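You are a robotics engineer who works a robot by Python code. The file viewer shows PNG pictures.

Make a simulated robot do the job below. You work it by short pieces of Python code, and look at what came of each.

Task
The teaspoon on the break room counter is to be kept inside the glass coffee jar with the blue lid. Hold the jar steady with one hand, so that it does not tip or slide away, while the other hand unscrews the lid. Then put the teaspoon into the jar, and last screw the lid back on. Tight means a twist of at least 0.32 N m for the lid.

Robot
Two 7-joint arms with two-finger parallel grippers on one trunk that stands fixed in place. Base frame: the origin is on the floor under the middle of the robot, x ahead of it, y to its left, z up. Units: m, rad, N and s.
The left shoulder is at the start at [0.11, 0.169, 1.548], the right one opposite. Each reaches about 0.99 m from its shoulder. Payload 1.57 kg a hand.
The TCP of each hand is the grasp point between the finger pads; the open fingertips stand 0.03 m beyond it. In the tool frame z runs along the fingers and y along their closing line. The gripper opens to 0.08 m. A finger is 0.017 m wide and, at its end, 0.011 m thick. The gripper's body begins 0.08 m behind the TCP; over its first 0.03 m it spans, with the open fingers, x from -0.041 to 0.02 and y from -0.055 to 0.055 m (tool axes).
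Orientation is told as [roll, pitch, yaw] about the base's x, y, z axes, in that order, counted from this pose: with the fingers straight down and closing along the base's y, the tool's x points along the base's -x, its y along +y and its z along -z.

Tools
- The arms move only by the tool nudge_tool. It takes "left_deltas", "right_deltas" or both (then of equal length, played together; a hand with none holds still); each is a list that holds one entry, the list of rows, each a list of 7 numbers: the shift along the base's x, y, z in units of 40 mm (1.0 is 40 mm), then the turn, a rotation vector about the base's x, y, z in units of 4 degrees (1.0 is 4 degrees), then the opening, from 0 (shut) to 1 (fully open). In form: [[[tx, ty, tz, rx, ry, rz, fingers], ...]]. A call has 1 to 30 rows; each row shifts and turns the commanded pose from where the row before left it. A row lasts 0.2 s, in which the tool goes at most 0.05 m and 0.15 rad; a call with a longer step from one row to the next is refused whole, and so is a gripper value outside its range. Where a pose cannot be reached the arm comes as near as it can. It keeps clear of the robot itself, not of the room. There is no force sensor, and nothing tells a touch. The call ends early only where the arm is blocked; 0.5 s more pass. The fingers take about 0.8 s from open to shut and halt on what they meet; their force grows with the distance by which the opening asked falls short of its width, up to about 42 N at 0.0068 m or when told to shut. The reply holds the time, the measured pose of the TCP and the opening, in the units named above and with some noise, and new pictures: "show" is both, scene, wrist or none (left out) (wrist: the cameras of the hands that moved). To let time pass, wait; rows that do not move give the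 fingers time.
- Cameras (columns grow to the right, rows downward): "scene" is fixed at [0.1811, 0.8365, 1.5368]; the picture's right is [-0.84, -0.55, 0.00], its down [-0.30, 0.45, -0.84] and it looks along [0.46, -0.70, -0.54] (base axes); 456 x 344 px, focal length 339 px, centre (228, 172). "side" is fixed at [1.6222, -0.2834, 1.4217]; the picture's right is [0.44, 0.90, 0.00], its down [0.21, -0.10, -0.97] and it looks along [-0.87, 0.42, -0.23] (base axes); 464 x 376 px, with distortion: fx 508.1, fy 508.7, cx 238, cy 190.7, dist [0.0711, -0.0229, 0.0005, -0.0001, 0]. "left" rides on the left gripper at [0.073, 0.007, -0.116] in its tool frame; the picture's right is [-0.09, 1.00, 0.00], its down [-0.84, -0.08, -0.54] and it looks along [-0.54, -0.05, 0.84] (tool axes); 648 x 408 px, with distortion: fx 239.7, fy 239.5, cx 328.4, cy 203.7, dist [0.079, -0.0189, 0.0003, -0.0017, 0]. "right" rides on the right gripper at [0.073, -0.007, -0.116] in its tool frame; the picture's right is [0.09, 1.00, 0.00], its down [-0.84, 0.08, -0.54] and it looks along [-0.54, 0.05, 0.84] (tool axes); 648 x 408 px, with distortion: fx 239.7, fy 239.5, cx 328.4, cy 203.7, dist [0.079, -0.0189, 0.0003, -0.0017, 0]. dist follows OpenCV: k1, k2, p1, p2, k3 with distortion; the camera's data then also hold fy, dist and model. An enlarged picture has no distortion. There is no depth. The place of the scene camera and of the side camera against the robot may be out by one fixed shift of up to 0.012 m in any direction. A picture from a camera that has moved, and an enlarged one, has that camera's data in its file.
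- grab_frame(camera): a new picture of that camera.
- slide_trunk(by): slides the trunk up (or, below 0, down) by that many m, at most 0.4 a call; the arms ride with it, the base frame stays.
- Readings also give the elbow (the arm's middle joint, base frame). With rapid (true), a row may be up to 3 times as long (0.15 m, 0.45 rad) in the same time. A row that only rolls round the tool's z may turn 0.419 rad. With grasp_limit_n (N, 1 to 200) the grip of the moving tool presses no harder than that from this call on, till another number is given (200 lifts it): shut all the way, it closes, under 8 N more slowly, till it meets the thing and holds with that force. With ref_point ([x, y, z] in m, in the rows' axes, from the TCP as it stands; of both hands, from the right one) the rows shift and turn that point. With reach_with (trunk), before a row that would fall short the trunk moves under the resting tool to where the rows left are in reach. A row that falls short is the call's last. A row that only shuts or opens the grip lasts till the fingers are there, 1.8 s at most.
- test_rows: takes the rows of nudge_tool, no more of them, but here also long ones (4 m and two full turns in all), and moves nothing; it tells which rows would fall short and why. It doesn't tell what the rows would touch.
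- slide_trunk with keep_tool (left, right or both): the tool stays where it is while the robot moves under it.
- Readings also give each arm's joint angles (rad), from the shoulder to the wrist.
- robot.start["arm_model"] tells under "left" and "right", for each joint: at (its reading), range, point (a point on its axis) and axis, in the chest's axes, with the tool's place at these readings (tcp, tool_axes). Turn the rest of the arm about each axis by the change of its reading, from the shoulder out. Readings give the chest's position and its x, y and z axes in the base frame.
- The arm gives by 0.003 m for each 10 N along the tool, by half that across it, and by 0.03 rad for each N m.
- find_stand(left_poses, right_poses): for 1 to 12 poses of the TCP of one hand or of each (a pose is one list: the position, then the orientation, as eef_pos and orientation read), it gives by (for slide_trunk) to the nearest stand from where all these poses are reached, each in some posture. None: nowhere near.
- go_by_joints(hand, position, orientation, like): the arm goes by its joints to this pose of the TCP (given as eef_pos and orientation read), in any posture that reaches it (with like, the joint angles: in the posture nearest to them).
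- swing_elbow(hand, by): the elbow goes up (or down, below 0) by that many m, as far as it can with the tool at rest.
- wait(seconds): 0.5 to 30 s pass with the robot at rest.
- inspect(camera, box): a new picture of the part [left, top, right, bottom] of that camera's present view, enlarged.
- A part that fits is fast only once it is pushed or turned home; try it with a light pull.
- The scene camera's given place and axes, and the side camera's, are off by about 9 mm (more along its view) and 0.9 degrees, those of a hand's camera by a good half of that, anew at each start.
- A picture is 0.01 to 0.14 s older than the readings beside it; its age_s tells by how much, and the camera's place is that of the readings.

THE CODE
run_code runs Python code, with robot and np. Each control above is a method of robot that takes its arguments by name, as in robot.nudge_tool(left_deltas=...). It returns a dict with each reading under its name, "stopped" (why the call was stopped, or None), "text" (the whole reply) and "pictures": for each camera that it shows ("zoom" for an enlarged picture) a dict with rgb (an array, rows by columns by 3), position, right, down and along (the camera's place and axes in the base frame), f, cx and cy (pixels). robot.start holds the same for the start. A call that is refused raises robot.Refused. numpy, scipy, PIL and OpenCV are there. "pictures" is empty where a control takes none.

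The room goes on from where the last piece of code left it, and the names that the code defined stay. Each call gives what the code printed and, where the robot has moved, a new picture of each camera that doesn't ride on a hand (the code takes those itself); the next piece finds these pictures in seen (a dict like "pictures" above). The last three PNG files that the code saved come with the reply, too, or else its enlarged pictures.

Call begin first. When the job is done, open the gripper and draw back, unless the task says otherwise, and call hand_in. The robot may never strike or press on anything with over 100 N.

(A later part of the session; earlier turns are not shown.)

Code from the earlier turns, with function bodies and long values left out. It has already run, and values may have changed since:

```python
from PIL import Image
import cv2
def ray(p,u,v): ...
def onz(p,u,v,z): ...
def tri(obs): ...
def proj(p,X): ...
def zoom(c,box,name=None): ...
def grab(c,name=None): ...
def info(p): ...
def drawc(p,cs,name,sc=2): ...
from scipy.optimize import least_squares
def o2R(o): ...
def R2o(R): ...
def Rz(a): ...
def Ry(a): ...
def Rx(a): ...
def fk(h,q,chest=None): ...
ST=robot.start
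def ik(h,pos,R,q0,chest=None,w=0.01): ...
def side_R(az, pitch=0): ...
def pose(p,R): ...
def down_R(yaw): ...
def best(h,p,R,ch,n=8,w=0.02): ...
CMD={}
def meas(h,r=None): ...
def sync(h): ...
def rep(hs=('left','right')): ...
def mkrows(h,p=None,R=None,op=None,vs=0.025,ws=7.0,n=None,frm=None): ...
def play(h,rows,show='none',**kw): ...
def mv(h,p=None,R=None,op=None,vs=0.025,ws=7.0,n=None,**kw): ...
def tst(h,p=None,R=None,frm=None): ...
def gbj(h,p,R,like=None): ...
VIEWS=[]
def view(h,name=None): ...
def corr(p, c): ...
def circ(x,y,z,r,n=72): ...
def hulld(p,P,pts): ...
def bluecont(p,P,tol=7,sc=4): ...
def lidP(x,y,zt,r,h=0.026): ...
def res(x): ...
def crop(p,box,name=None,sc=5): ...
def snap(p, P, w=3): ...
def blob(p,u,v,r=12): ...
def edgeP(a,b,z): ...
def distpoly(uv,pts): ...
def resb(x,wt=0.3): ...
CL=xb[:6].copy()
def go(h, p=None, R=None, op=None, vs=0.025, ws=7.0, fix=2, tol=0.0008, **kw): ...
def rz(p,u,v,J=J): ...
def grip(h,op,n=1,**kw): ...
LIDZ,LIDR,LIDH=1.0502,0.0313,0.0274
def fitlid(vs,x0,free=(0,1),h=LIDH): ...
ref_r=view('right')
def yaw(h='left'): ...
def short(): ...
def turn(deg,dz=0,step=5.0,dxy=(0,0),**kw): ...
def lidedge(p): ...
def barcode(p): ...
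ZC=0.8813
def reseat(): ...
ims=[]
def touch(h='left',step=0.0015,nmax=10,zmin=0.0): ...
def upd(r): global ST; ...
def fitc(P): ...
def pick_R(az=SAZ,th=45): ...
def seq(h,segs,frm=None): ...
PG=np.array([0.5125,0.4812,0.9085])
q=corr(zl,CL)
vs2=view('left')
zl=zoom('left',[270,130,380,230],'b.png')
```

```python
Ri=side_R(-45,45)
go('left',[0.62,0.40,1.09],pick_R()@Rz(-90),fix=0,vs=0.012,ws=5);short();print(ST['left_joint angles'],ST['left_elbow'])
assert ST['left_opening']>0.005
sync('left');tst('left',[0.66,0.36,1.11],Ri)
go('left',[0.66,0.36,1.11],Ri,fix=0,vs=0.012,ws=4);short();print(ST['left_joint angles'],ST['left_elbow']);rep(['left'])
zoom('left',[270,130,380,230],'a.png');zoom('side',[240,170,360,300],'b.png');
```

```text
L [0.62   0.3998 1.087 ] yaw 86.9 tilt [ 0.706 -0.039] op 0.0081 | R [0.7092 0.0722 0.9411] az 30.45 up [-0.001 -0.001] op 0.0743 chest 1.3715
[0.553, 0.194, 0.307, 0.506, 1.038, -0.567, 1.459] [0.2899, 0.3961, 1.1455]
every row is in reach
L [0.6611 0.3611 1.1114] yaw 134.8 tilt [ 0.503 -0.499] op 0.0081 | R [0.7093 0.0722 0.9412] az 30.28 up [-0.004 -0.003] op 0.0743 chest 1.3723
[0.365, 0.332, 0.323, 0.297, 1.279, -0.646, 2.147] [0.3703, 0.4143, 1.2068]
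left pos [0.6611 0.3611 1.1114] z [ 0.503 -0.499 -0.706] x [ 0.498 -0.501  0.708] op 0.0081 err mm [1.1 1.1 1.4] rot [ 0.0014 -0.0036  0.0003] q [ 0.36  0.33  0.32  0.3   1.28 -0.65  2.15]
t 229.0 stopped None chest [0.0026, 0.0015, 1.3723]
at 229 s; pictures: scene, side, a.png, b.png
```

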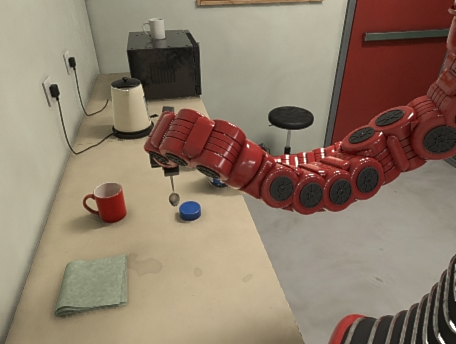

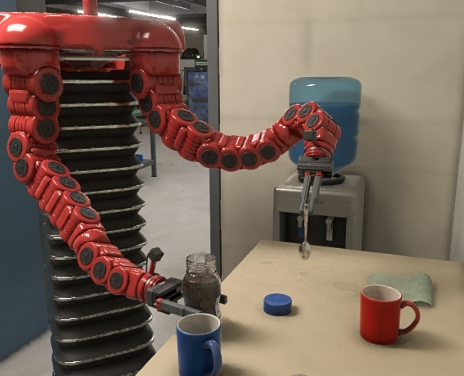

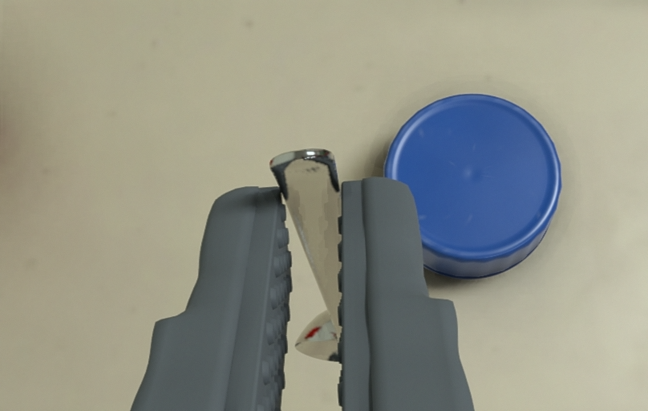

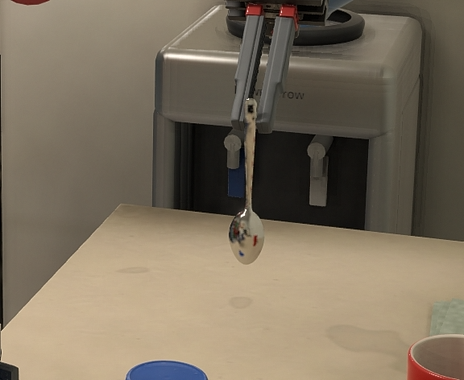

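```python
dI=Rz(-45)@[1,0,0];yI=Ri[:,1]
M=np.array([0.7115,0.0725])
PE=np.r_[M,1.205]-0.020*dI-0.003*yI
sync('left')
print(robot.test_rows(left_deltas=[seq('left',[([0.69,0.24,1.205],Ri,6),(PE,Ri,6),(PE-[0,0,0.147],Ri,6)])])['text'])
go('left',[0.69,0.24,1.205],Ri,fix=0,vs=0.015);short();print(ST['left_joint angles'],ST['left_elbow'])
if np.linalg.norm(meas('left')[0]-[0.69,0.24,1.205])<0.008:
    go('left',PE,Ri,fix=2,vs=0.012);short();print(ST['left_joint angles'],ST['left_elbow'])
ve=view('left');ze=zoom('left',[255,150,395,290],'a.png');ze['tcp']=ve['tcp']
zoom('side',[150,175,250,290],'b.png');
```

```text
every row is in reach
L [0.6904 0.2397 1.2054] yaw 135.3 tilt [ 0.5   -0.497] op 0.0081 | R [0.7094 0.0722 0.9412] az 30.39 up [-0.002 -0.002] op 0.0743 chest 1.3755
[0.164, 0.363, 0.342, 0.354, 1.306, -0.661, 2.548] [0.4192, 0.3578, 1.2549]
L [0.6993 0.0874 1.2057] yaw 135.0 tilt [ 0.505 -0.5  ] op 0.0081 | R [0.7091 0.0719 0.9412] az 30.50 up [-0.002 -0.002] op 0.0743 chest 1.375
[-0.211, 0.326, 0.456, 0.396, 1.321, -0.609, 2.833] [0.435, 0.2632, 1.2526]
at 236 s; pictures: scene, side, a.png, b.png
```

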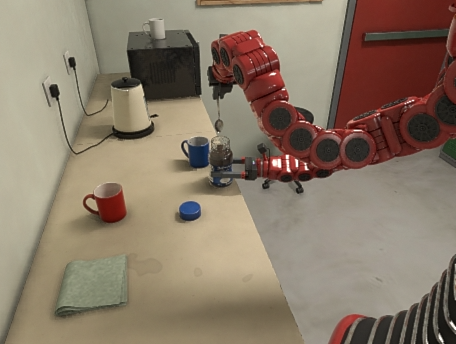

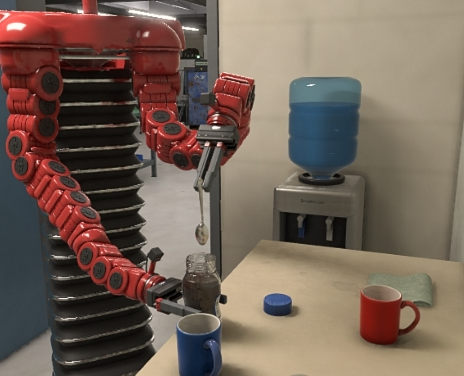

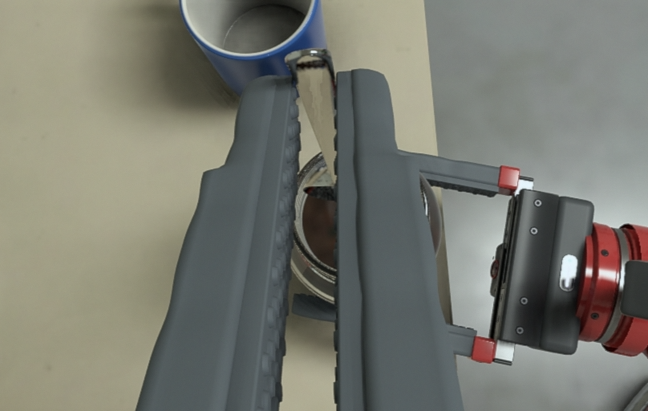

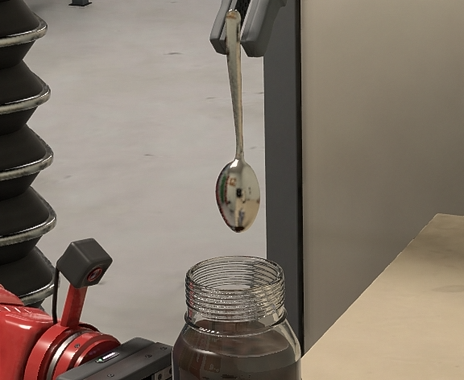

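```python
q=corr(ze,CL)
for nm,uv,z in [('tip',(336,200),1.068),('bowl edge',(303,189),1.088),('bowl back',(330,170),1.09),('rim far',(322,152),1.047),('rim near',(335,275),1.047),('rim left',(293,215),1.047)]:
    X=onz(q,*uv,z);print(nm,X,round((X[:2]-M)@dI[:2],4),round((X[:2]-M)@yI[:2],4))
zoom('scene',[190,95,250,165],'a.png');
```

```text
tip [0.7139 0.0773 1.068 ] -0.0017 -0.0051
bowl edge [0.7224 0.0839 1.088 ] -0.0003 -0.0157
bowl back [0.7193 0.0724 1.09  ] 0.0056 -0.0055
rim far [0.7356 0.064  1.047 ] 0.023 -0.011
rim near [0.6968 0.0989 1.047 ] -0.0291 -0.0083
rim left [0.7265 0.0922 1.047 ] -0.0033 -0.0245
at 236 s; pictures: a.png
```

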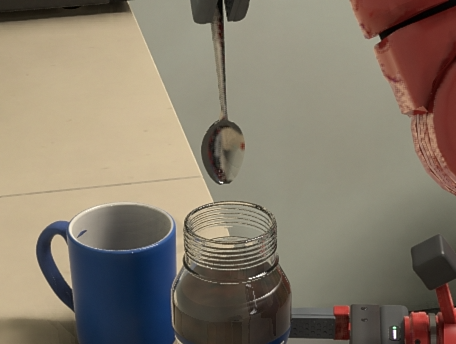

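```python
PE=np.r_[M,1.205]-0.022*dI+0.001*yI
go('left',PE-[0,0,0.01],Ri,fix=2,vs=0.005);short()
go('left',PE-[0,0,0.055],Ri,fix=1,vs=0.006);short();print(ST['left_joint angles'],ST['left_elbow'])
view('right','a.png');zoom('side',[150,195,250,300],'b.png');zoom('left',[255,150,395,290],'c.png');
```

```text
L [0.695  0.0879 1.1949] yaw 135.3 tilt [ 0.498 -0.501] op 0.0081 | R [0.7091 0.0718 0.9412] az 30.33 up [-0.004 -0.003] op 0.0743 chest 1.375
L [0.6951 0.0874 1.15  ] yaw 135.3 tilt [ 0.498 -0.499] op 0.0081 | R [0.7093 0.0718 0.9412] az 30.56 up [-0.003 -0.002] op 0.0743 chest 1.3717
[-0.243, 0.278, 0.49, 0.394, 1.36, -0.564, 2.794] [0.4165, 0.2687, 1.2174]
at 242 s; pictures: scene, side, a.png, b.png, c.png
```

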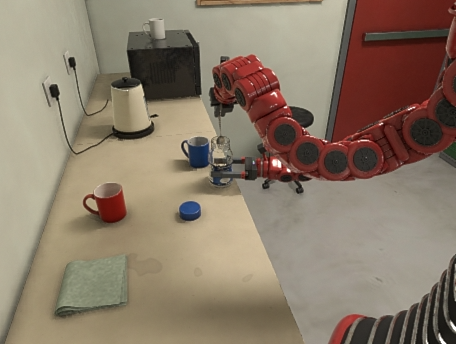

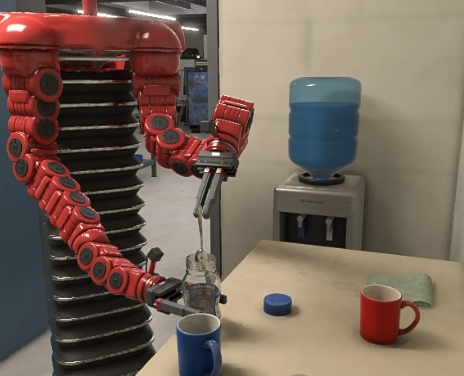

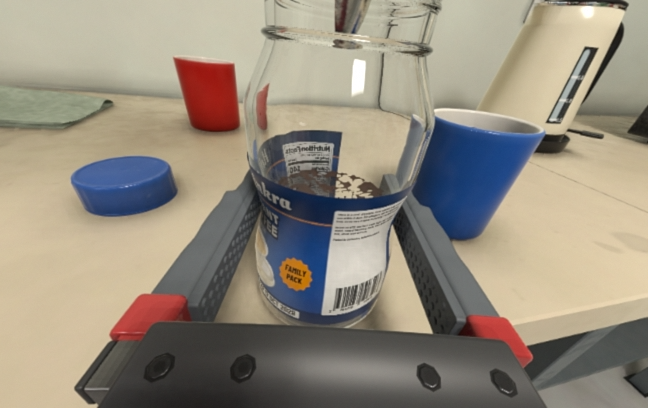

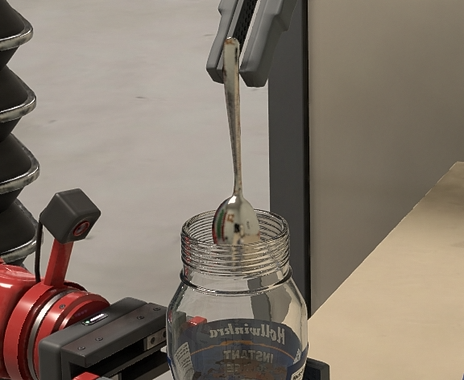

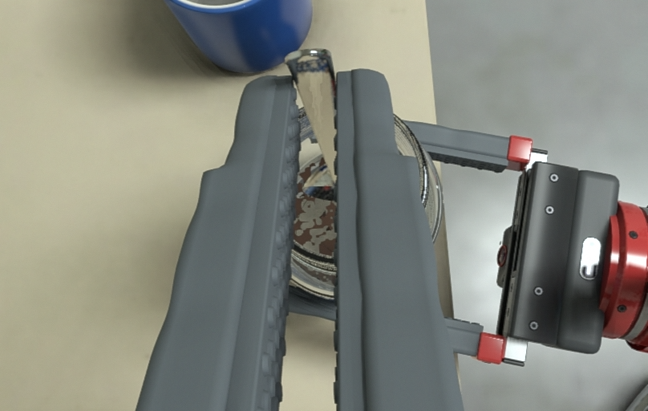

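```python
PF=np.r_[M,1.058]-0.016*dI+0.001*yI
go('left',PF+[0,0,0.026],Ri,fix=2,vs=0.007);short();print(ST['left_joint angles'],ST['left_elbow'])
view('right','a.png');zoom('side',[160,220,240,295],'b.png');ve=view('left');ze=zoom('left',[255,140,395,280],'c.png');ze['tcp']=ve['tcp']
q=corr(ze,CL)
im=ze['rgb'].copy()
for a in proj(q,circ(*M,1.047,0.0265)): cv2.circle(im,(int(a[0]),int(a[1])),1,(0,255,0),-1)
Image.fromarray(im).save('c.png')
```

```text
L [0.698  0.0828 1.0839] yaw 134.7 tilt [ 0.504 -0.498] op 0.0081 | R [0.7096 0.0719 0.9412] az 30.45 up [-0.003 -0.002] op 0.0742 chest 1.3717
[-0.262, 0.229, 0.471, 0.389, 1.302, -0.511, 2.726] [0.409, 0.264, 1.1752]
at 246 s; pictures: scene, side, a.png, b.png, c.png
```

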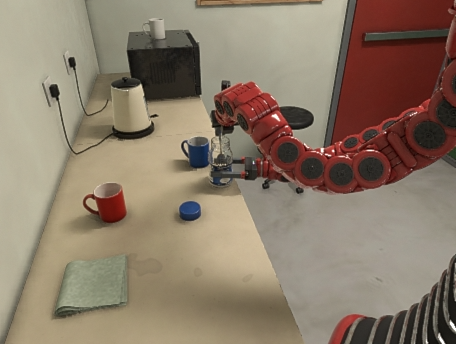

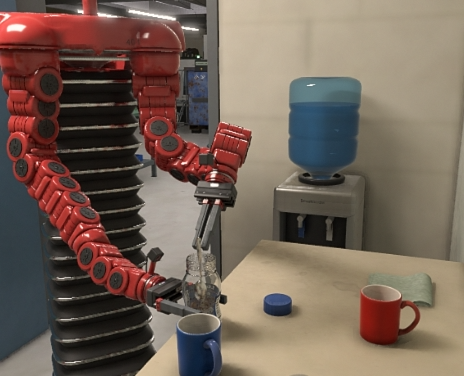

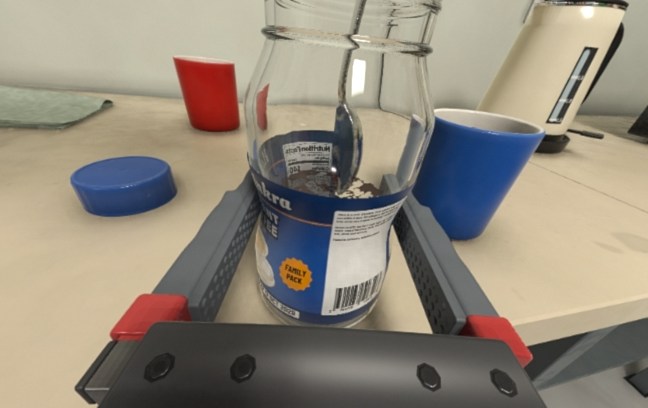

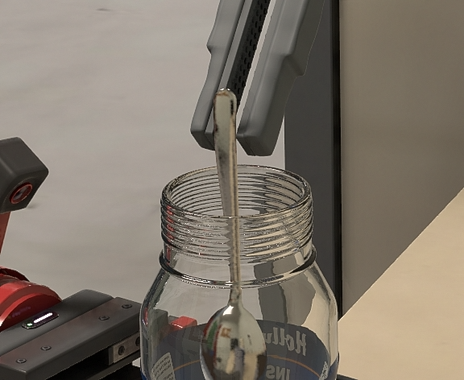

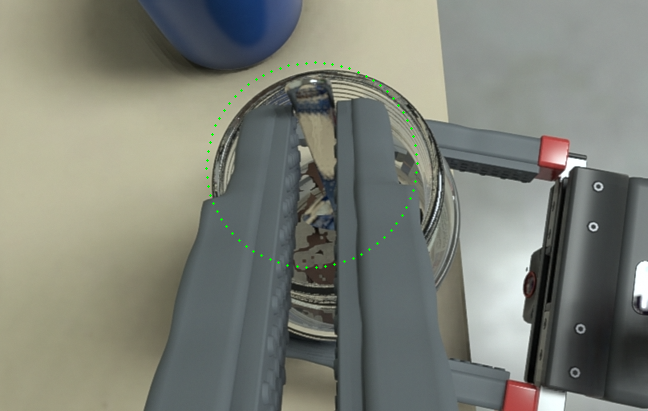

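```python
PF=np.r_[M,1.060]-0.015*dI+0.0035*yI
go('left',PF+[0,0,0.018],Ri,fix=2,vs=0.004);short()
go('left',PF,Ri,fix=0,vs=0.004);short()
view('right','a.png');zoom('side',[160,220,240,295],'b.png');zoom('left',[255,140,395,280],'c.png');
```

```text
L [0.6986 0.081  1.0765] yaw 134.8 tilt [ 0.501 -0.5  ] op 0.0081 | R [0.7096 0.0718 0.9412] az 30.56 up [-0.004 -0.003] op 0.0742 chest 1.3728
L [0.6985 0.0816 1.0584] yaw 134.8 tilt [ 0.501 -0.5  ] op 0.0081 | R [0.7097 0.0719 0.9412] az 30.39 up [-0.002 -0.002] op 0.0742 chest 1.3728
at 251 s; pictures: scene, side, a.png, b.png, c.png
```

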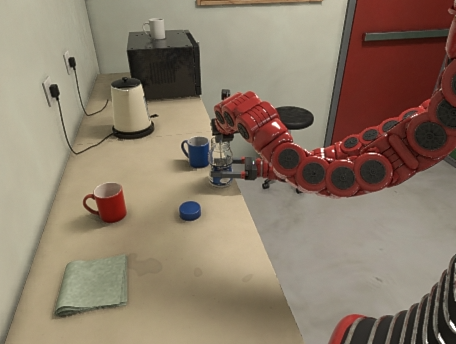

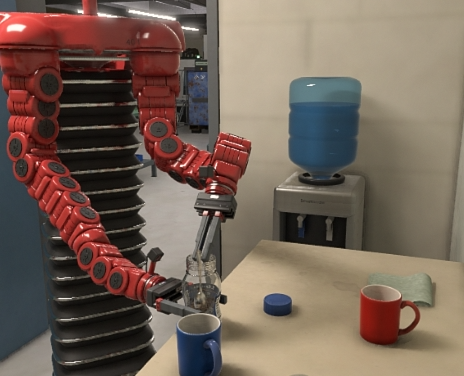

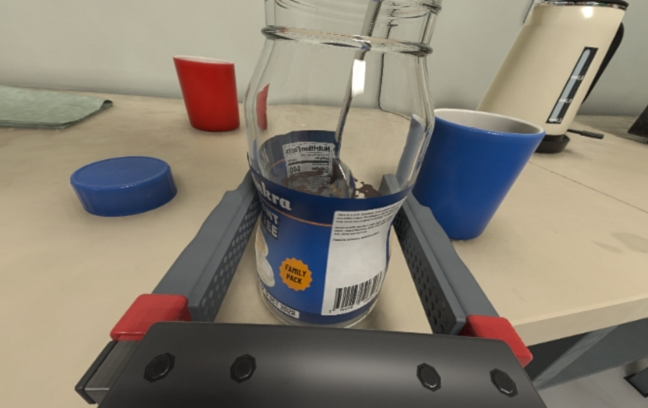

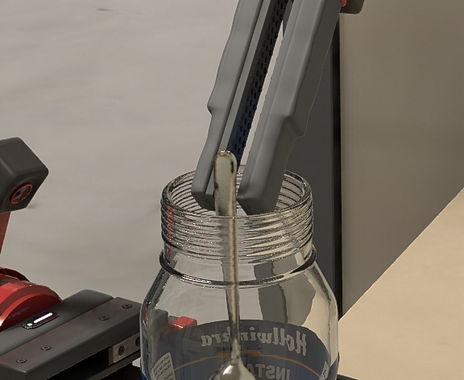

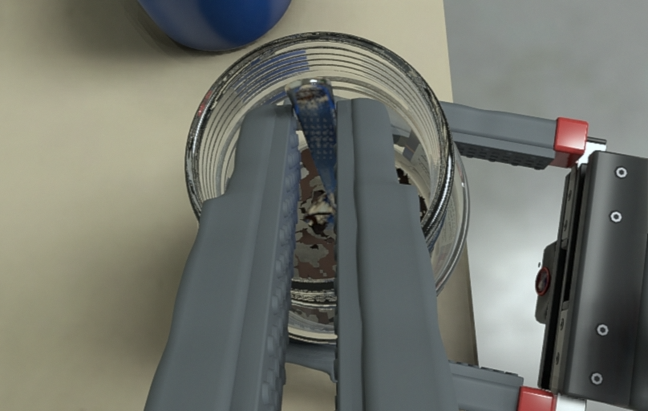

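```python
sync('left');mv('left',CMD['left'][0]+Ri[:,2]*0.005,n=2);short()
grip('left',0.16,n=1);grip('left',0.16,n=4);short()
view('right','a.png')
sync('left');mv('left',CMD['left'][0]-Ri[:,2]*0.012+[0,0,0.012],vs=0.005)
mv('left',CMD['left'][0]-Ri[:,2]*0.03+[0,0,0.03],vs=0.01);short()
zoom('side',[160,220,240,315],'b.png');view('left','c.png');
```

```text
L [0.7022 0.0796 1.0562] yaw 134.8 tilt [ 0.503 -0.499] op 0.0081 | R [0.7097 0.0718 0.9412] az 30.22 up [-0.005 -0.003] op 0.0742 chest 1.3728
L [0.702  0.0794 1.0563] yaw 134.9 tilt [ 0.505 -0.496] op 0.0132 | R [0.7097 0.0718 0.9413] az 30.50 up [-0.004 -0.003] op 0.0741 chest 1.3728
L [0.6805 0.0996 1.1297] yaw 134.9 tilt [ 0.504 -0.498] op 0.0132 | R [0.7097 0.0718 0.9413] az 30.50 up [-0.004 -0.003] op 0.0741 chest 1.3728
at 261 s; pictures: scene, side, a.png, b.png, c.png
```

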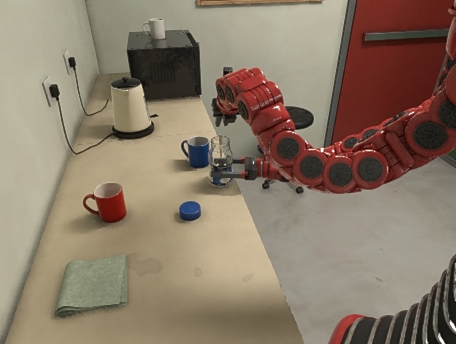

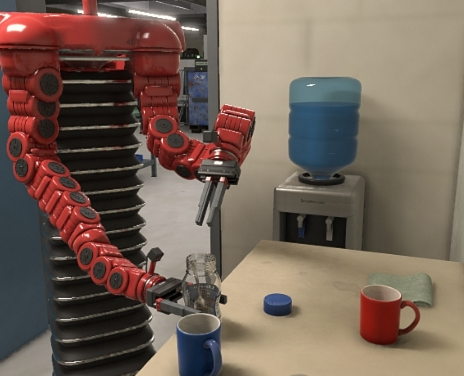

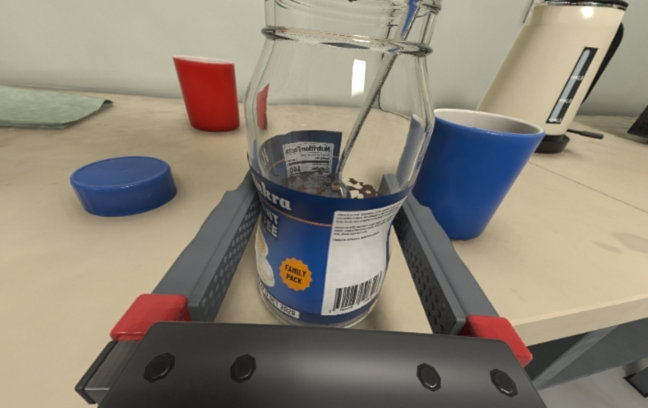

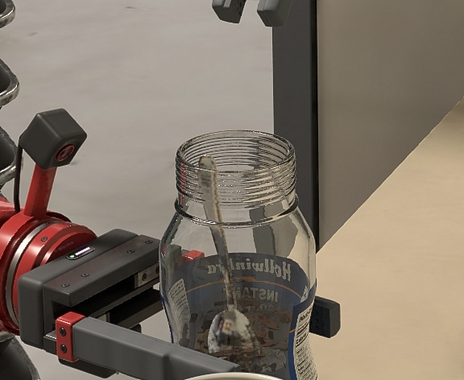

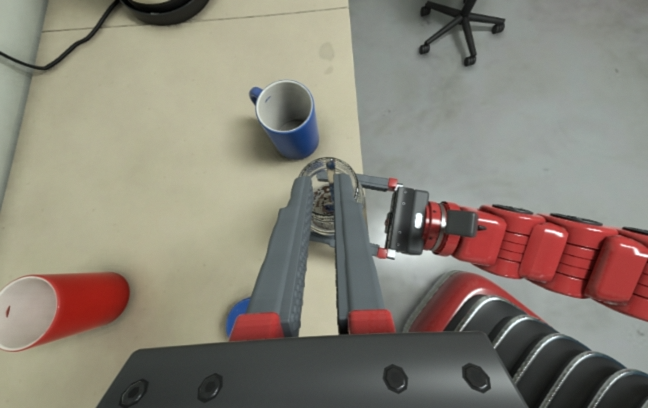

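```python
go('left',[0.68,0.33,1.14],Ri,fix=0,vs=0.02,op=1.0,grasp_limit_n=200);short();print(ST['left_joint angles'])
ch=np.array(ST['chest position']);q0=np.array(ST['left_joint angles'])
qA,e=ik('left',np.array([0.695,0.28,1.10]),down_R(60),np.array([0.4,0.55,-0.2,0,0.05,-0.55,1.3]),ch,0.02);print(qA.round(2),e)
for t in np.linspace(0,1,7):
    p,R,P=fk('left',q0+(qA-q0)*t,ch);print(p.round(2),R[:,2].round(2),P[3].round(2))
```

```text
L [0.6809 0.3319 1.1364] yaw 135.3 tilt [ 0.497 -0.506] op 0.0801 | R [0.7107 0.0718 0.9412] az 30.39 up [-0.004 -0.003] op 0.0741 chest 1.3833
[0.136, 0.347, 0.435, 0.26, 1.33, -0.634, 2.133]
[ 0.33  0.56 -0.06  0.01  0.01 -0.57  0.85] 0.0003885357409741939
[0.7  0.29 1.12] [ 0.5  -0.51 -0.7 ] [0.41 0.35 1.22]
[0.73 0.29 1.11] [ 0.48 -0.49 -0.73] [0.44 0.34 1.24]
[0.74 0.29 1.1 ] [ 0.43 -0.47 -0.77] [0.47 0.33 1.26]
[0.75 0.27 1.09] [ 0.33 -0.43 -0.84] [0.49 0.31 1.29]
[0.74 0.26 1.08] [ 0.22 -0.35 -0.91] [0.51 0.29 1.32]
[0.72 0.26 1.09] [ 0.1  -0.21 -0.97] [0.52 0.27 1.35]
[0.69 0.28 1.1 ] [ 0.  0. -1.] [0.52 0.25 1.39]
at 267 s; pictures: scene, side
```

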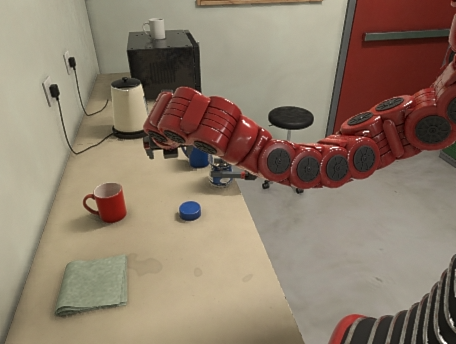

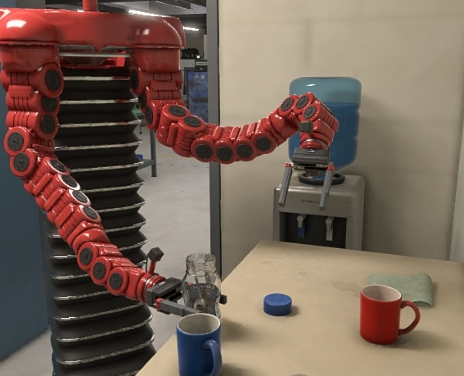

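```python
gbj('left',[0.695,0.28,1.10],down_R(60),like=[0.4,0.55,-0.12,0.01,0.02,-0.57,0.95]);sync('left');short();print(ST['left_joint angles'])
vs_=[]
for y in (60,-20,-100):
    go('left',[0.696,0.262,0.97],down_R(y),fix=1,ws=12,vs=0.02);vs_.append(view('left'));print(fitlid([vs_[-1]],[0.695,0.262,ZC+0.029,LIDR]))
LID2,e=fitlid(vs_,[0.695,0.262,ZC+0.029,LIDR],(0,1,2));print(LID2,e);short()
Image.fromarray(vs_[-1]['rgb']).save('a.png')
```

```text
L [0.695  0.2803 1.0992] yaw 60.1 tilt [-0.002  0.   ] op 0.0801 | R [0.7108 0.0717 0.9412] az 30.33 up [-0.006 -0.004] op 0.0741 chest 1.3861
[0.583, 0.494, -0.276, 0.138, -0.054, -0.681, 0.991]
(array([0.6944, 0.2616, 0.9103, 0.0313]), 0.38)
(array([0.6944, 0.2621, 0.9103, 0.0313]), 0.53)
(array([0.6954, 0.2614, 0.9103, 0.0313]), 0.61)
[0.6949 0.2617 0.9093 0.0313] 0.63
L [0.694  0.2626 0.9704] yaw -100.1 tilt [-0.002  0.   ] op 0.0801 | R [0.7108 0.0718 0.9412] az 30.29 up [-0.006 -0.003] op 0.0741 chest 1.386
at 284 s; pictures: scene, side, a.png
```

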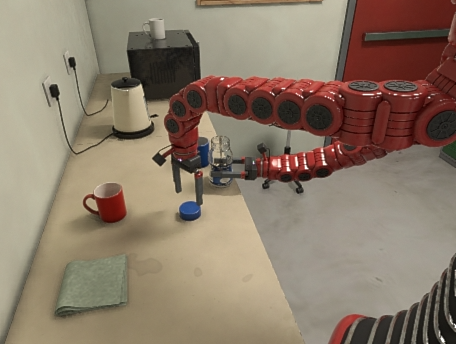

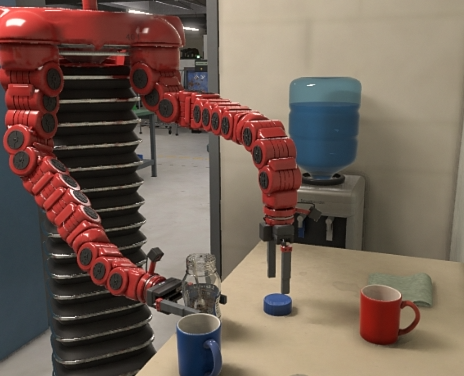

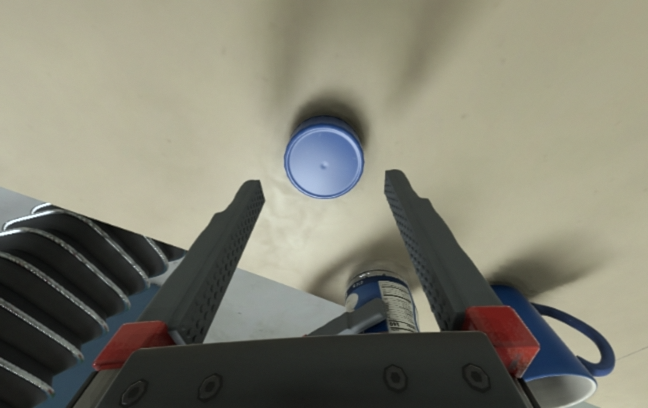

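```python
for k in range(4):
    if meas('right')[0][2]<0.9398: break
    sync('right');mv('right',CMD['right'][0]+[0,0,-0.0015],n=1);short()
go('left',[0.70,0.24,1.10],down_R(0),fix=0,ws=12);short()
go('left',[0.712,0.073,1.10],down_R(0),fix=1);short();print(ST['left_joint angles'])
ims=[];ZS=[]
for y in (0,-90,140,70):
    if y==140: go('left',None,down_R(0),fix=0,ws=15)
    go('left',[0.712,0.073,1.10],down_R(y),fix=1,ws=15);short()
    v=view('left');z=zoom('left',[268,112,378,222]);z['tcp']=v['tcp'];ZS.append(z)
    im=z['rgb'].copy()
    for a in proj(corr(z,CL),circ(0.712,0.073,1.047,0.0293)): cv2.circle(im,(int(round(a[0])),int(round(a[1]))),1,(0,255,0),-1)
    ims.append(im[:,120:530])
Image.fromarray(np.vstack([np.hstack(ims[:2]),np.hstack(ims[2:])])).save('a.png')
```

```text
L [0.6942 0.2624 0.9704] yaw -100.1 tilt [-0.002  0.   ] op 0.0801 | R [0.7109 0.0718 0.9412] az 30.33 up [-0.006 -0.004] op 0.0741 chest 1.3861
L [0.694  0.2624 0.9705] yaw -100.1 tilt [-0.002  0.   ] op 0.0801 | R [0.7109 0.0718 0.9412] az 30.29 up [-0.007 -0.004] op 0.0741 chest 1.3861
L [0.694  0.2611 0.9705] yaw -100.3 tilt [0. 0.] op 0.0801 | R [0.7109 0.0719 0.9412] az 30.40 up [-0.009 -0.005] op 0.0741 chest 1.3846
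L [0.6942 0.2608 0.9704] yaw -100.3 tilt [0. 0.] op 0.0801 | R [0.7109 0.0718 0.9412] az 30.34 up [-0.011 -0.006] op 0.0741 chest 1.3846
Traceback (most recent call last):
  File "code65", line 5, in <module>
    go('left',[0.70,0.24,1.10],down_R(0),fix=0,ws=12);short()
    ~~^^^^^^^^^^^^^^^^^^^^^^^^^^^^^^^^^^^^^^^^^^^^^^^
  File "code20", line 5, in go
    sync(h);r=mv(h,p,R,op,vs,ws,**kw)
              ~~^^^^^^^^^^^^^^^^^^^^^
  File "code9", line 36, in mv
    return play(h,mkrows(h,p,R,op,vs,ws,n),**kw)
  File "code9", line 28, in play
    r=upd(robot.nudge_tool(**a,**kw))
          ~~~~~~~~~~~~~~~~^^^^^^^^^^
Refused: row 1 steps farther than a row can; nothing moved
at 290 s; pictures: scene, side
```

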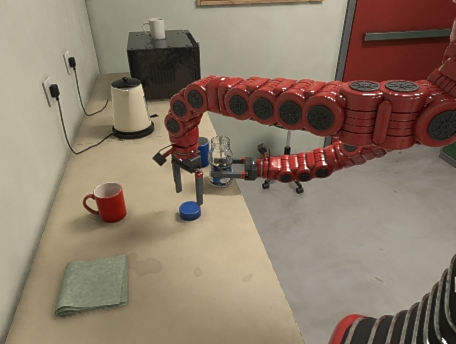

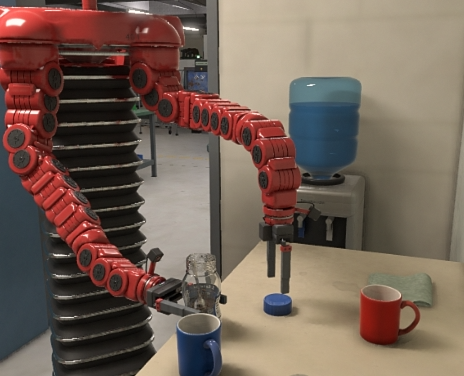

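```python
pA=view('right')
for k in range(3):
    sync('right');mv('right',CMD['right'][0]+[0,0,0.0015],n=1);short()
pB=view('right','a.png')
zoom('scene',[195,130,250,195],'b.png')
rv=[v for v in VIEWS if v['h']=='right']
Image.fromarray(np.vstack([np.hstack([crop(v,(235,0,455,70),sc=2),crop(v,(235,270,455,340),sc=2)]) for v in (ref_r,rv[-7],rv[-5],pA,pB)])).save('c.png')
print([v['tcp'][0] for v in (ref_r,rv[-7],rv[-5],pA,pB)])
```

```text
L [0.6942 0.2611 0.9705] yaw -100.0 tilt [ 0.001 -0.002] op 0.0801 | R [0.7111 0.0718 0.9411] az 30.34 up [-0.01  -0.005] op 0.0741 chest 1.3844
L [0.6941 0.2619 0.9709] yaw -100.0 tilt [ 0.001 -0.002] op 0.0801 | R [0.7112 0.0718 0.9411] az 30.40 up [-0.005 -0.003] op 0.0741 chest 1.3852
L [0.6953 0.2614 0.9707] yaw -100.0 tilt [-0.001 -0.002] op 0.0801 | R [0.7112 0.0718 0.9411] az 30.16 up [-0.004 -0.002] op 0.0741 chest 1.3845
[array([0.7118, 0.0707, 0.9407]), array([0.7108, 0.0705, 0.9395]), array([0.7096, 0.0719, 0.9412]), array([0.7109, 0.0718, 0.9412]), array([0.7112, 0.0718, 0.9411])]
at 296 s; pictures: scene, side, a.png, b.png, c.png
```

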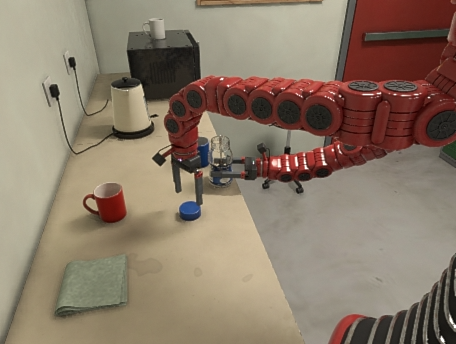

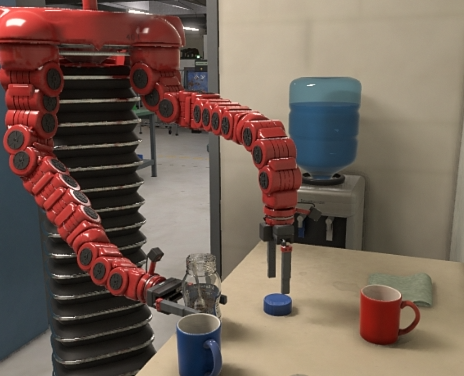

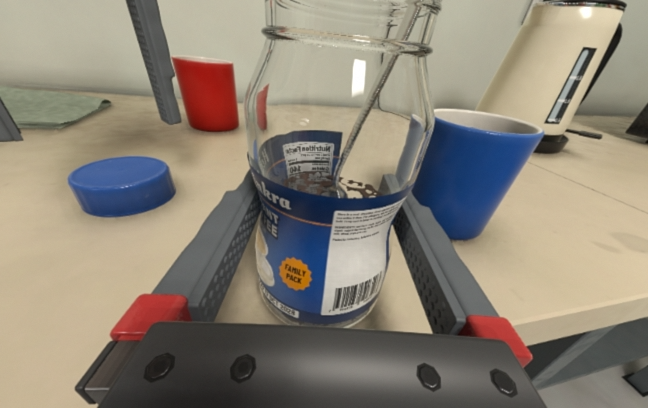

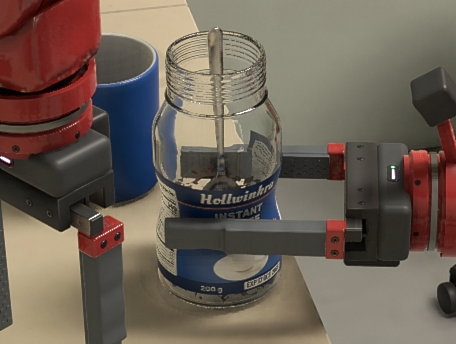

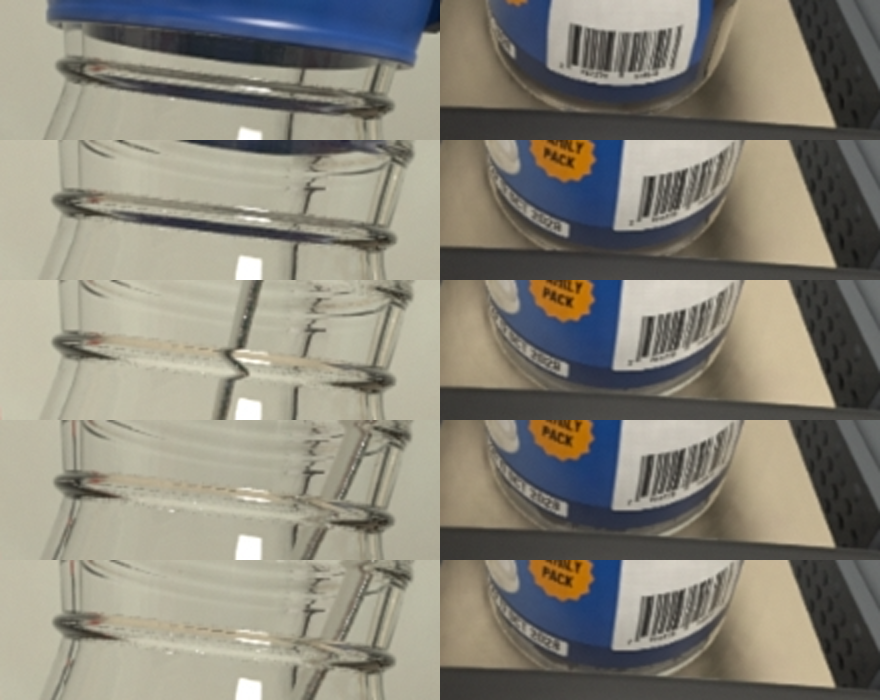

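```python
go('left',[0.70,0.24,1.10],down_R(0),fix=0,ws=8);short()
go('left',[0.712,0.073,1.10],down_R(0),fix=1);short();print(ST['left_joint angles'])
ims=[];ZS=[]
for y in (0,-90,70,140):
    if y==70: go('left',None,down_R(0),fix=0,ws=8)
    go('left',[0.712,0.073,1.10],down_R(y),fix=1,ws=8);short()
    v=view('left');z=zoom('left',[268,112,378,222]);z['tcp']=v['tcp'];ZS.append(z)
    im=z['rgb'].copy()
    for a in proj(corr(z,CL),circ(0.712,0.073,1.047,0.0293)): cv2.circle(im,(int(round(a[0])),int(round(a[1]))),1,(0,255,0),-1)
    ims.append(im[:,120:530])
Image.fromarray(np.vstack([np.hstack(ims[:2]),np.hstack(ims[2:])])).save('a.png')
```

```text
L [0.6997 0.239  1.0999] yaw 0.2 tilt [0.006 0.005] op 0.0801 | R [0.7109 0.0718 0.9411] az 30.28 up [-0.004 -0.002] op 0.0741 chest 1.3869
L [0.7129 0.0734 1.0999] yaw -0.4 tilt [-0.    -0.008] op 0.0801 | R [0.711  0.0718 0.9411] az 30.40 up [-0.003 -0.002] op 0.0741 chest 1.3869
[0.183, 0.571, -0.229, 0.014, 0.072, -0.585, 0.278]
L [0.7118 0.0744 1.1006] yaw 0.2 tilt [0.002 0.003] op 0.0801 | R [0.7111 0.0718 0.9411] az 30.22 up [-0.004 -0.002] op 0.0741 chest 1.386
L [0.7116 0.0743 1.1002] yaw -89.7 tilt [ 0.    -0.004] op 0.0801 | R [0.7111 0.0717 0.9411] az 30.33 up [-0.005 -0.003] op 0.0741 chest 1.386
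L [0.712  0.0746 1.1004] yaw 69.9 tilt [ 0.003 -0.003] op 0.0801 | R [0.7112 0.0717 0.9411] az 30.29 up [-0.006 -0.003] op 0.0741 chest 1.3898
L [0.7113 0.0733 1.0979] yaw 140.1 tilt [-0.004  0.001] op 0.0801 | R [0.7099 0.0714 0.9401] az 30.22 up [-0.004 -0.002] op 0.0741 chest 1.3898
at 323 s; pictures: scene, side, a.png
```

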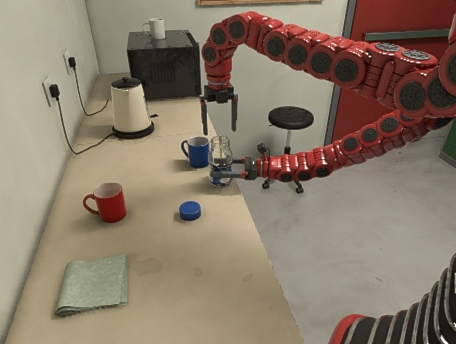

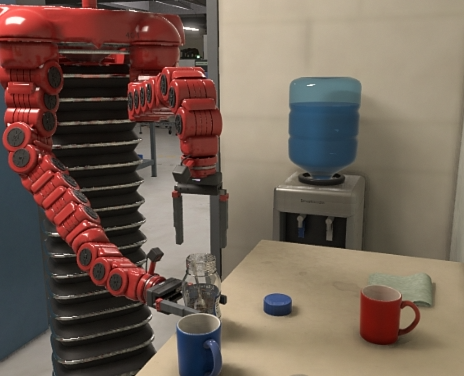

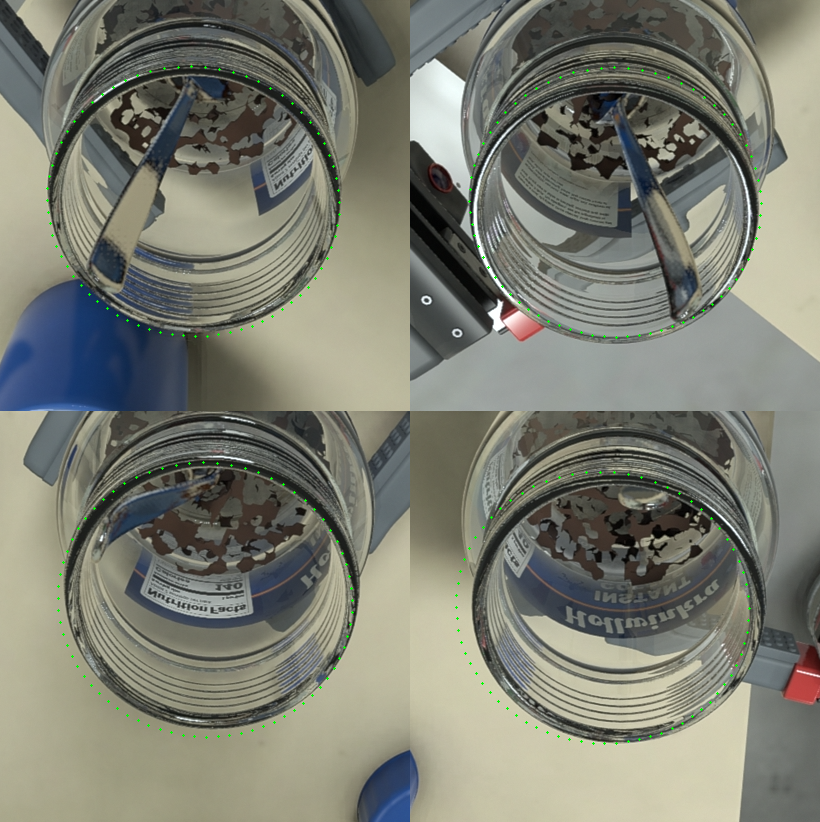

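```python
print('spoon end',tri([(corr(ZS[0],CL),226,289),(corr(ZS[1],CL),396,318)]))
go('left',[0.70,0.24,1.10],down_R(70),fix=0,ws=8)
go('left',[LID2[0],LID2[1],0.96],down_R(70),fix=1,vs=0.02);short()
go('left',[LID2[0],LID2[1],0.9145],down_R(70),fix=3,vs=0.01,tol=0.0006);short()
v=view('left','a.png');print(fitlid([v],LID2))
```

```text
spoon end (array([0.7243, 0.0536, 1.0554]), [0.0011335402633770777, 0.0011335402633770844])
L [0.6955 0.2625 0.9611] yaw 70.0 tilt [-0.001 -0.003] op 0.0801 | R [0.7099 0.0713 0.9401] az 30.23 up [-0.006 -0.003] op 0.0741 chest 1.3937
L [0.6966 0.2623 0.9128] yaw 69.5 tilt [0.001 0.007] op 0.0801 | R [0.71   0.0712 0.9401] az 30.34 up [-0.004 -0.002] op 0.0741 chest 1.3904
(array([0.694 , 0.2635, 0.9093, 0.0313]), 0.4)
at 339 s; pictures: scene, side, a.png
```

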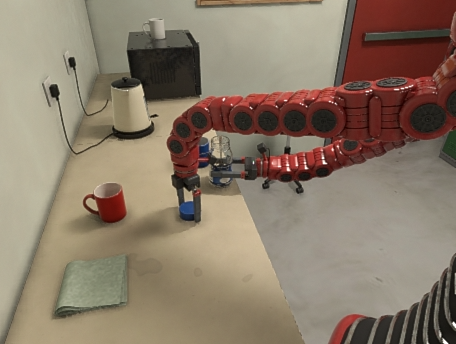

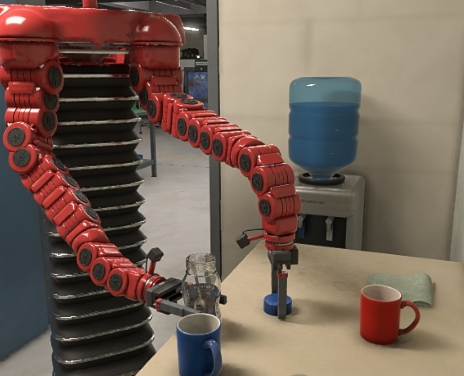

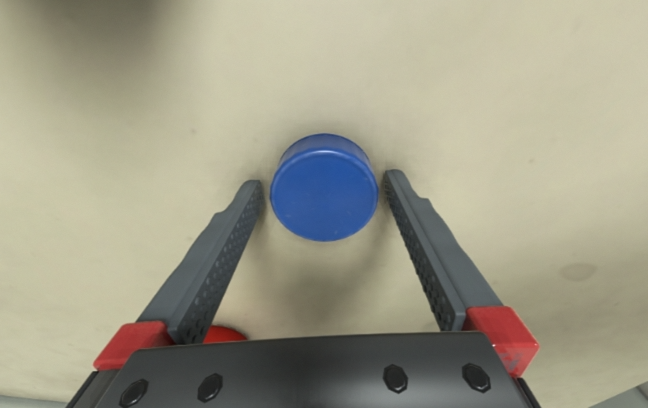

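```python
go('left',[LID2[0],LID2[1],0.96],down_R(70),fix=0,vs=0.015)
go('left',[0.70,0.24,1.10],down_R(90),fix=0)
go('left',[0.704,0.145,1.10],down_R(90),fix=1);short()
v=view('left');u,w=proj(corr(v,CL),[0.711,0.072,1.0])[0];print(u,w)
zt1=zoom('left',[int(u-55),max(0,int(w-55)),int(u+55),max(0,int(w-55))+110],'a.png');zt1['tcp']=v['tcp']
zsd=zoom('side',[170,240,235,320],'b.png');zrt=zoom('right',[240,0,450,215],'c.png')
```

```text
L [0.7051 0.1448 1.0999] yaw 90.1 tilt [-0.003  0.001] op 0.0801 | R [0.71   0.071  0.9401] az 30.23 up [-0.004 -0.002] op 0.0741 chest 1.39
304.117788258259 52.48010875903262
at 350 s; pictures: scene, side, a.png, b.png, c.png
```

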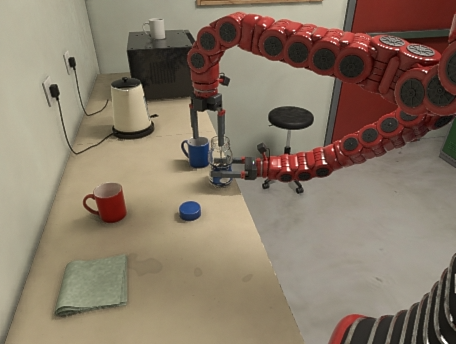

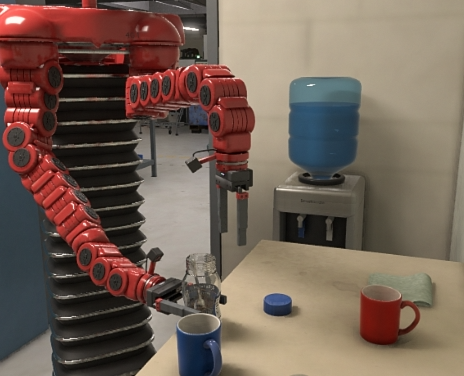

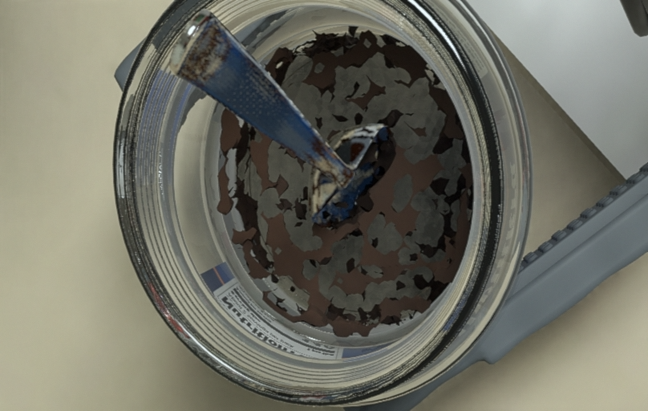

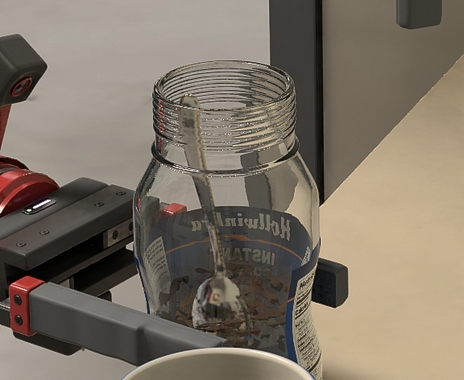

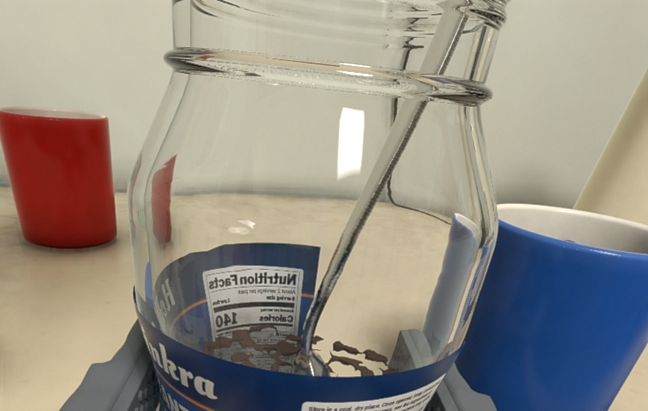

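```python
go('left',[0.716,0.128,1.10],down_R(90),fix=1);short()
v=view('left');u,w=proj(corr(v,CL),[0.711,0.072,1.0])[0];print(u,w)
zt2=zoom('left',[int(u-55),max(0,int(w-55)),int(u+55),max(0,int(w-55))+110],'a.png');zt2['tcp']=v['tcp']
go('left',[0.692,0.128,1.10],down_R(90),fix=1);short()
v=view('left');u,w=proj(corr(v,CL),[0.711,0.072,1.0])[0];print(u,w)
zt3=zoom('left',[int(u-55),max(0,int(w-55)),int(u+55),max(0,int(w-55))+110],'b.png');zt3['tcp']=v['tcp']
zsc=zoom('scene',[195,128,250,195],'c.png')
```

```text
L [0.7155 0.1283 1.1005] yaw 90.1 tilt [ 0.001 -0.005] op 0.0801 | R [0.7101 0.0711 0.9401] az 30.17 up [-0.004 -0.002] op 0.0741 chest 1.39
325.16519118261624 77.4192107758897
L [0.6909 0.1278 1.0982] yaw 90.0 tilt [-0.003  0.003] op 0.0801 | R [0.7101 0.0711 0.9401] az 30.23 up [-0.003 -0.002] op 0.0741 chest 1.391
293.13549233092624 79.81557634930925
at 357 s; pictures: scene, side, a.png, b.png, c.png
```

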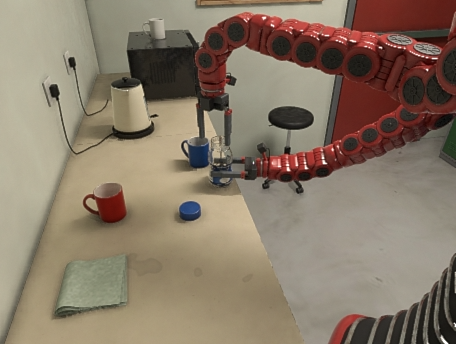

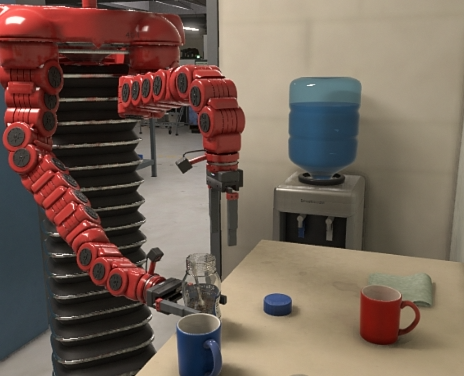

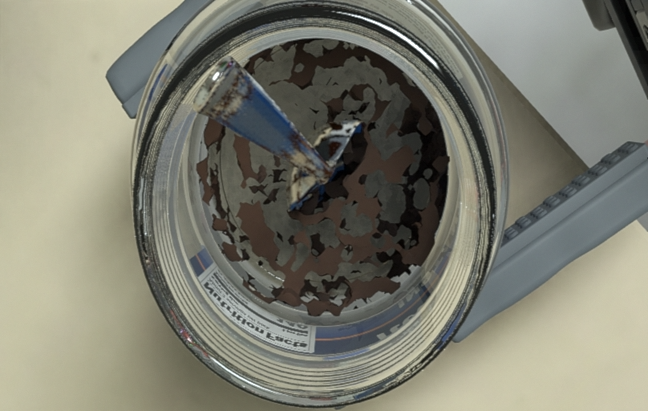

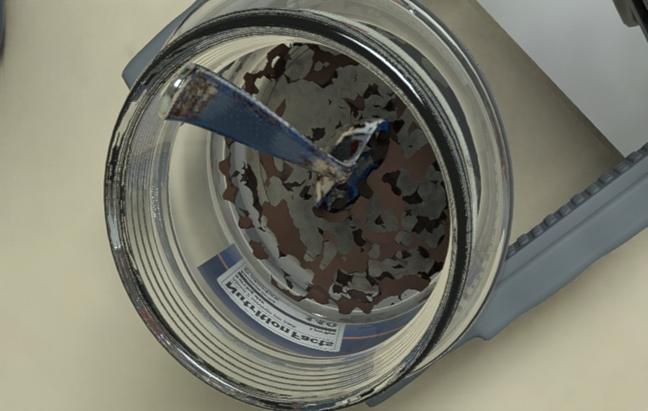

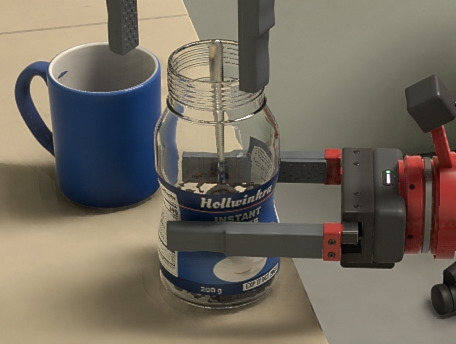

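```python
Q1,Q2,Q3=[corr(z,CL) for z in (zt1,zt2,zt3)]
print('end corner a',tri([(Q1,207,11),(Q2,229,56),(Q3,190,64)]))
print('end corner b',tri([(Q1,170,69),(Q2,194,108),(Q3,162,117)]))
print('bowl right',tri([(Q1,388,128),(Q2,362,123),(Q3,386,123)]))
print('bowl left',tri([(Q1,312,220),(Q2,289,211),(Q3,314,208)]))
print('label corner',tri([(Q1,201,274),(Q2,187,262),(Q3,197,268)]))
# rim: fit circle with height from hand-picked outer edge points
rimpts={0:[(114,170),(160,330),(300,404),(440,345),(500,215),(470,90)],1:[(137,190),(200,355),(330,407),(455,335),(497,200),(440,60),(320,3),(190,60)],2:[(105,190),(160,350),(420,345),(474,220),(420,70),(290,10),(150,65)]}
def f(x): return np.concatenate([hulld(q,circ(*x),np.array(rimpts[i],float)) for i,q in enumerate((Q1,Q2,Q3))])
s=least_squares(f,[0.711,0.072,1.047,0.029],x_scale=0.001,loss='soft_l1',f_scale=2);print('rim',s.x,np.std(s.fun))
# flakes by feature matching
sift=cv2.SIFT_create(contrastThreshold=0.01)
g=[cv2.cvtColor(z['rgb'],cv2.COLOR_RGB2GRAY) for z in (zt2,zt3)]
mk=np.zeros_like(g[0]);cv2.circle(mk,(325,180),140,255,-1)
k1,d1=sift.detectAndCompute(g[0],mk);k2,d2=sift.detectAndCompute(g[1],mk)
ms=[m for m,n in cv2.BFMatcher().knnMatch(d1,d2,k=2) if m.distance<0.7*n.distance]
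P=[]
for m in ms:
    X,e=tri([(Q2,*k1[m.queryIdx].pt),(Q3,*k2[m.trainIdx].pt)])
    if e[0]<0.001: P.append(X)
P=np.array(P);print(len(P),np.sort(P[:,2]).round(3))
```

```text
end corner a (array([0.7228, 0.0478, 1.0377]), [0.0011809179027213767, 0.00038124814847480547, 0.0008397258327554049])
end corner b (array([0.7296, 0.0542, 1.0367]), [0.0007844535770501499, 0.0003626522861988078, 0.0005166021601026236])
bowl right (array([0.7011, 0.0606, 0.9302]), [0.0011761475880464052, 0.0006661643075368419, 0.000698542290141278])
bowl left (array([0.7217, 0.0783, 0.9389]), [0.0011696802597175892, 0.0004943164967239823, 0.0006763959344165489])
label corner (array([0.7436, 0.0843, 0.9807]), [0.0020730297439950896, 0.0012206289075747546, 0.0013757439865076688])
rim [0.7119 0.0727 1.0366 0.031 ] 5.484790191113982
13 [0.931 0.935 0.936 0.936 0.938 0.938 0.938 0.939 0.94  0.94  0.943 0.944 1.011]
at 357 s; pictures: none, as the robot has not moved
```

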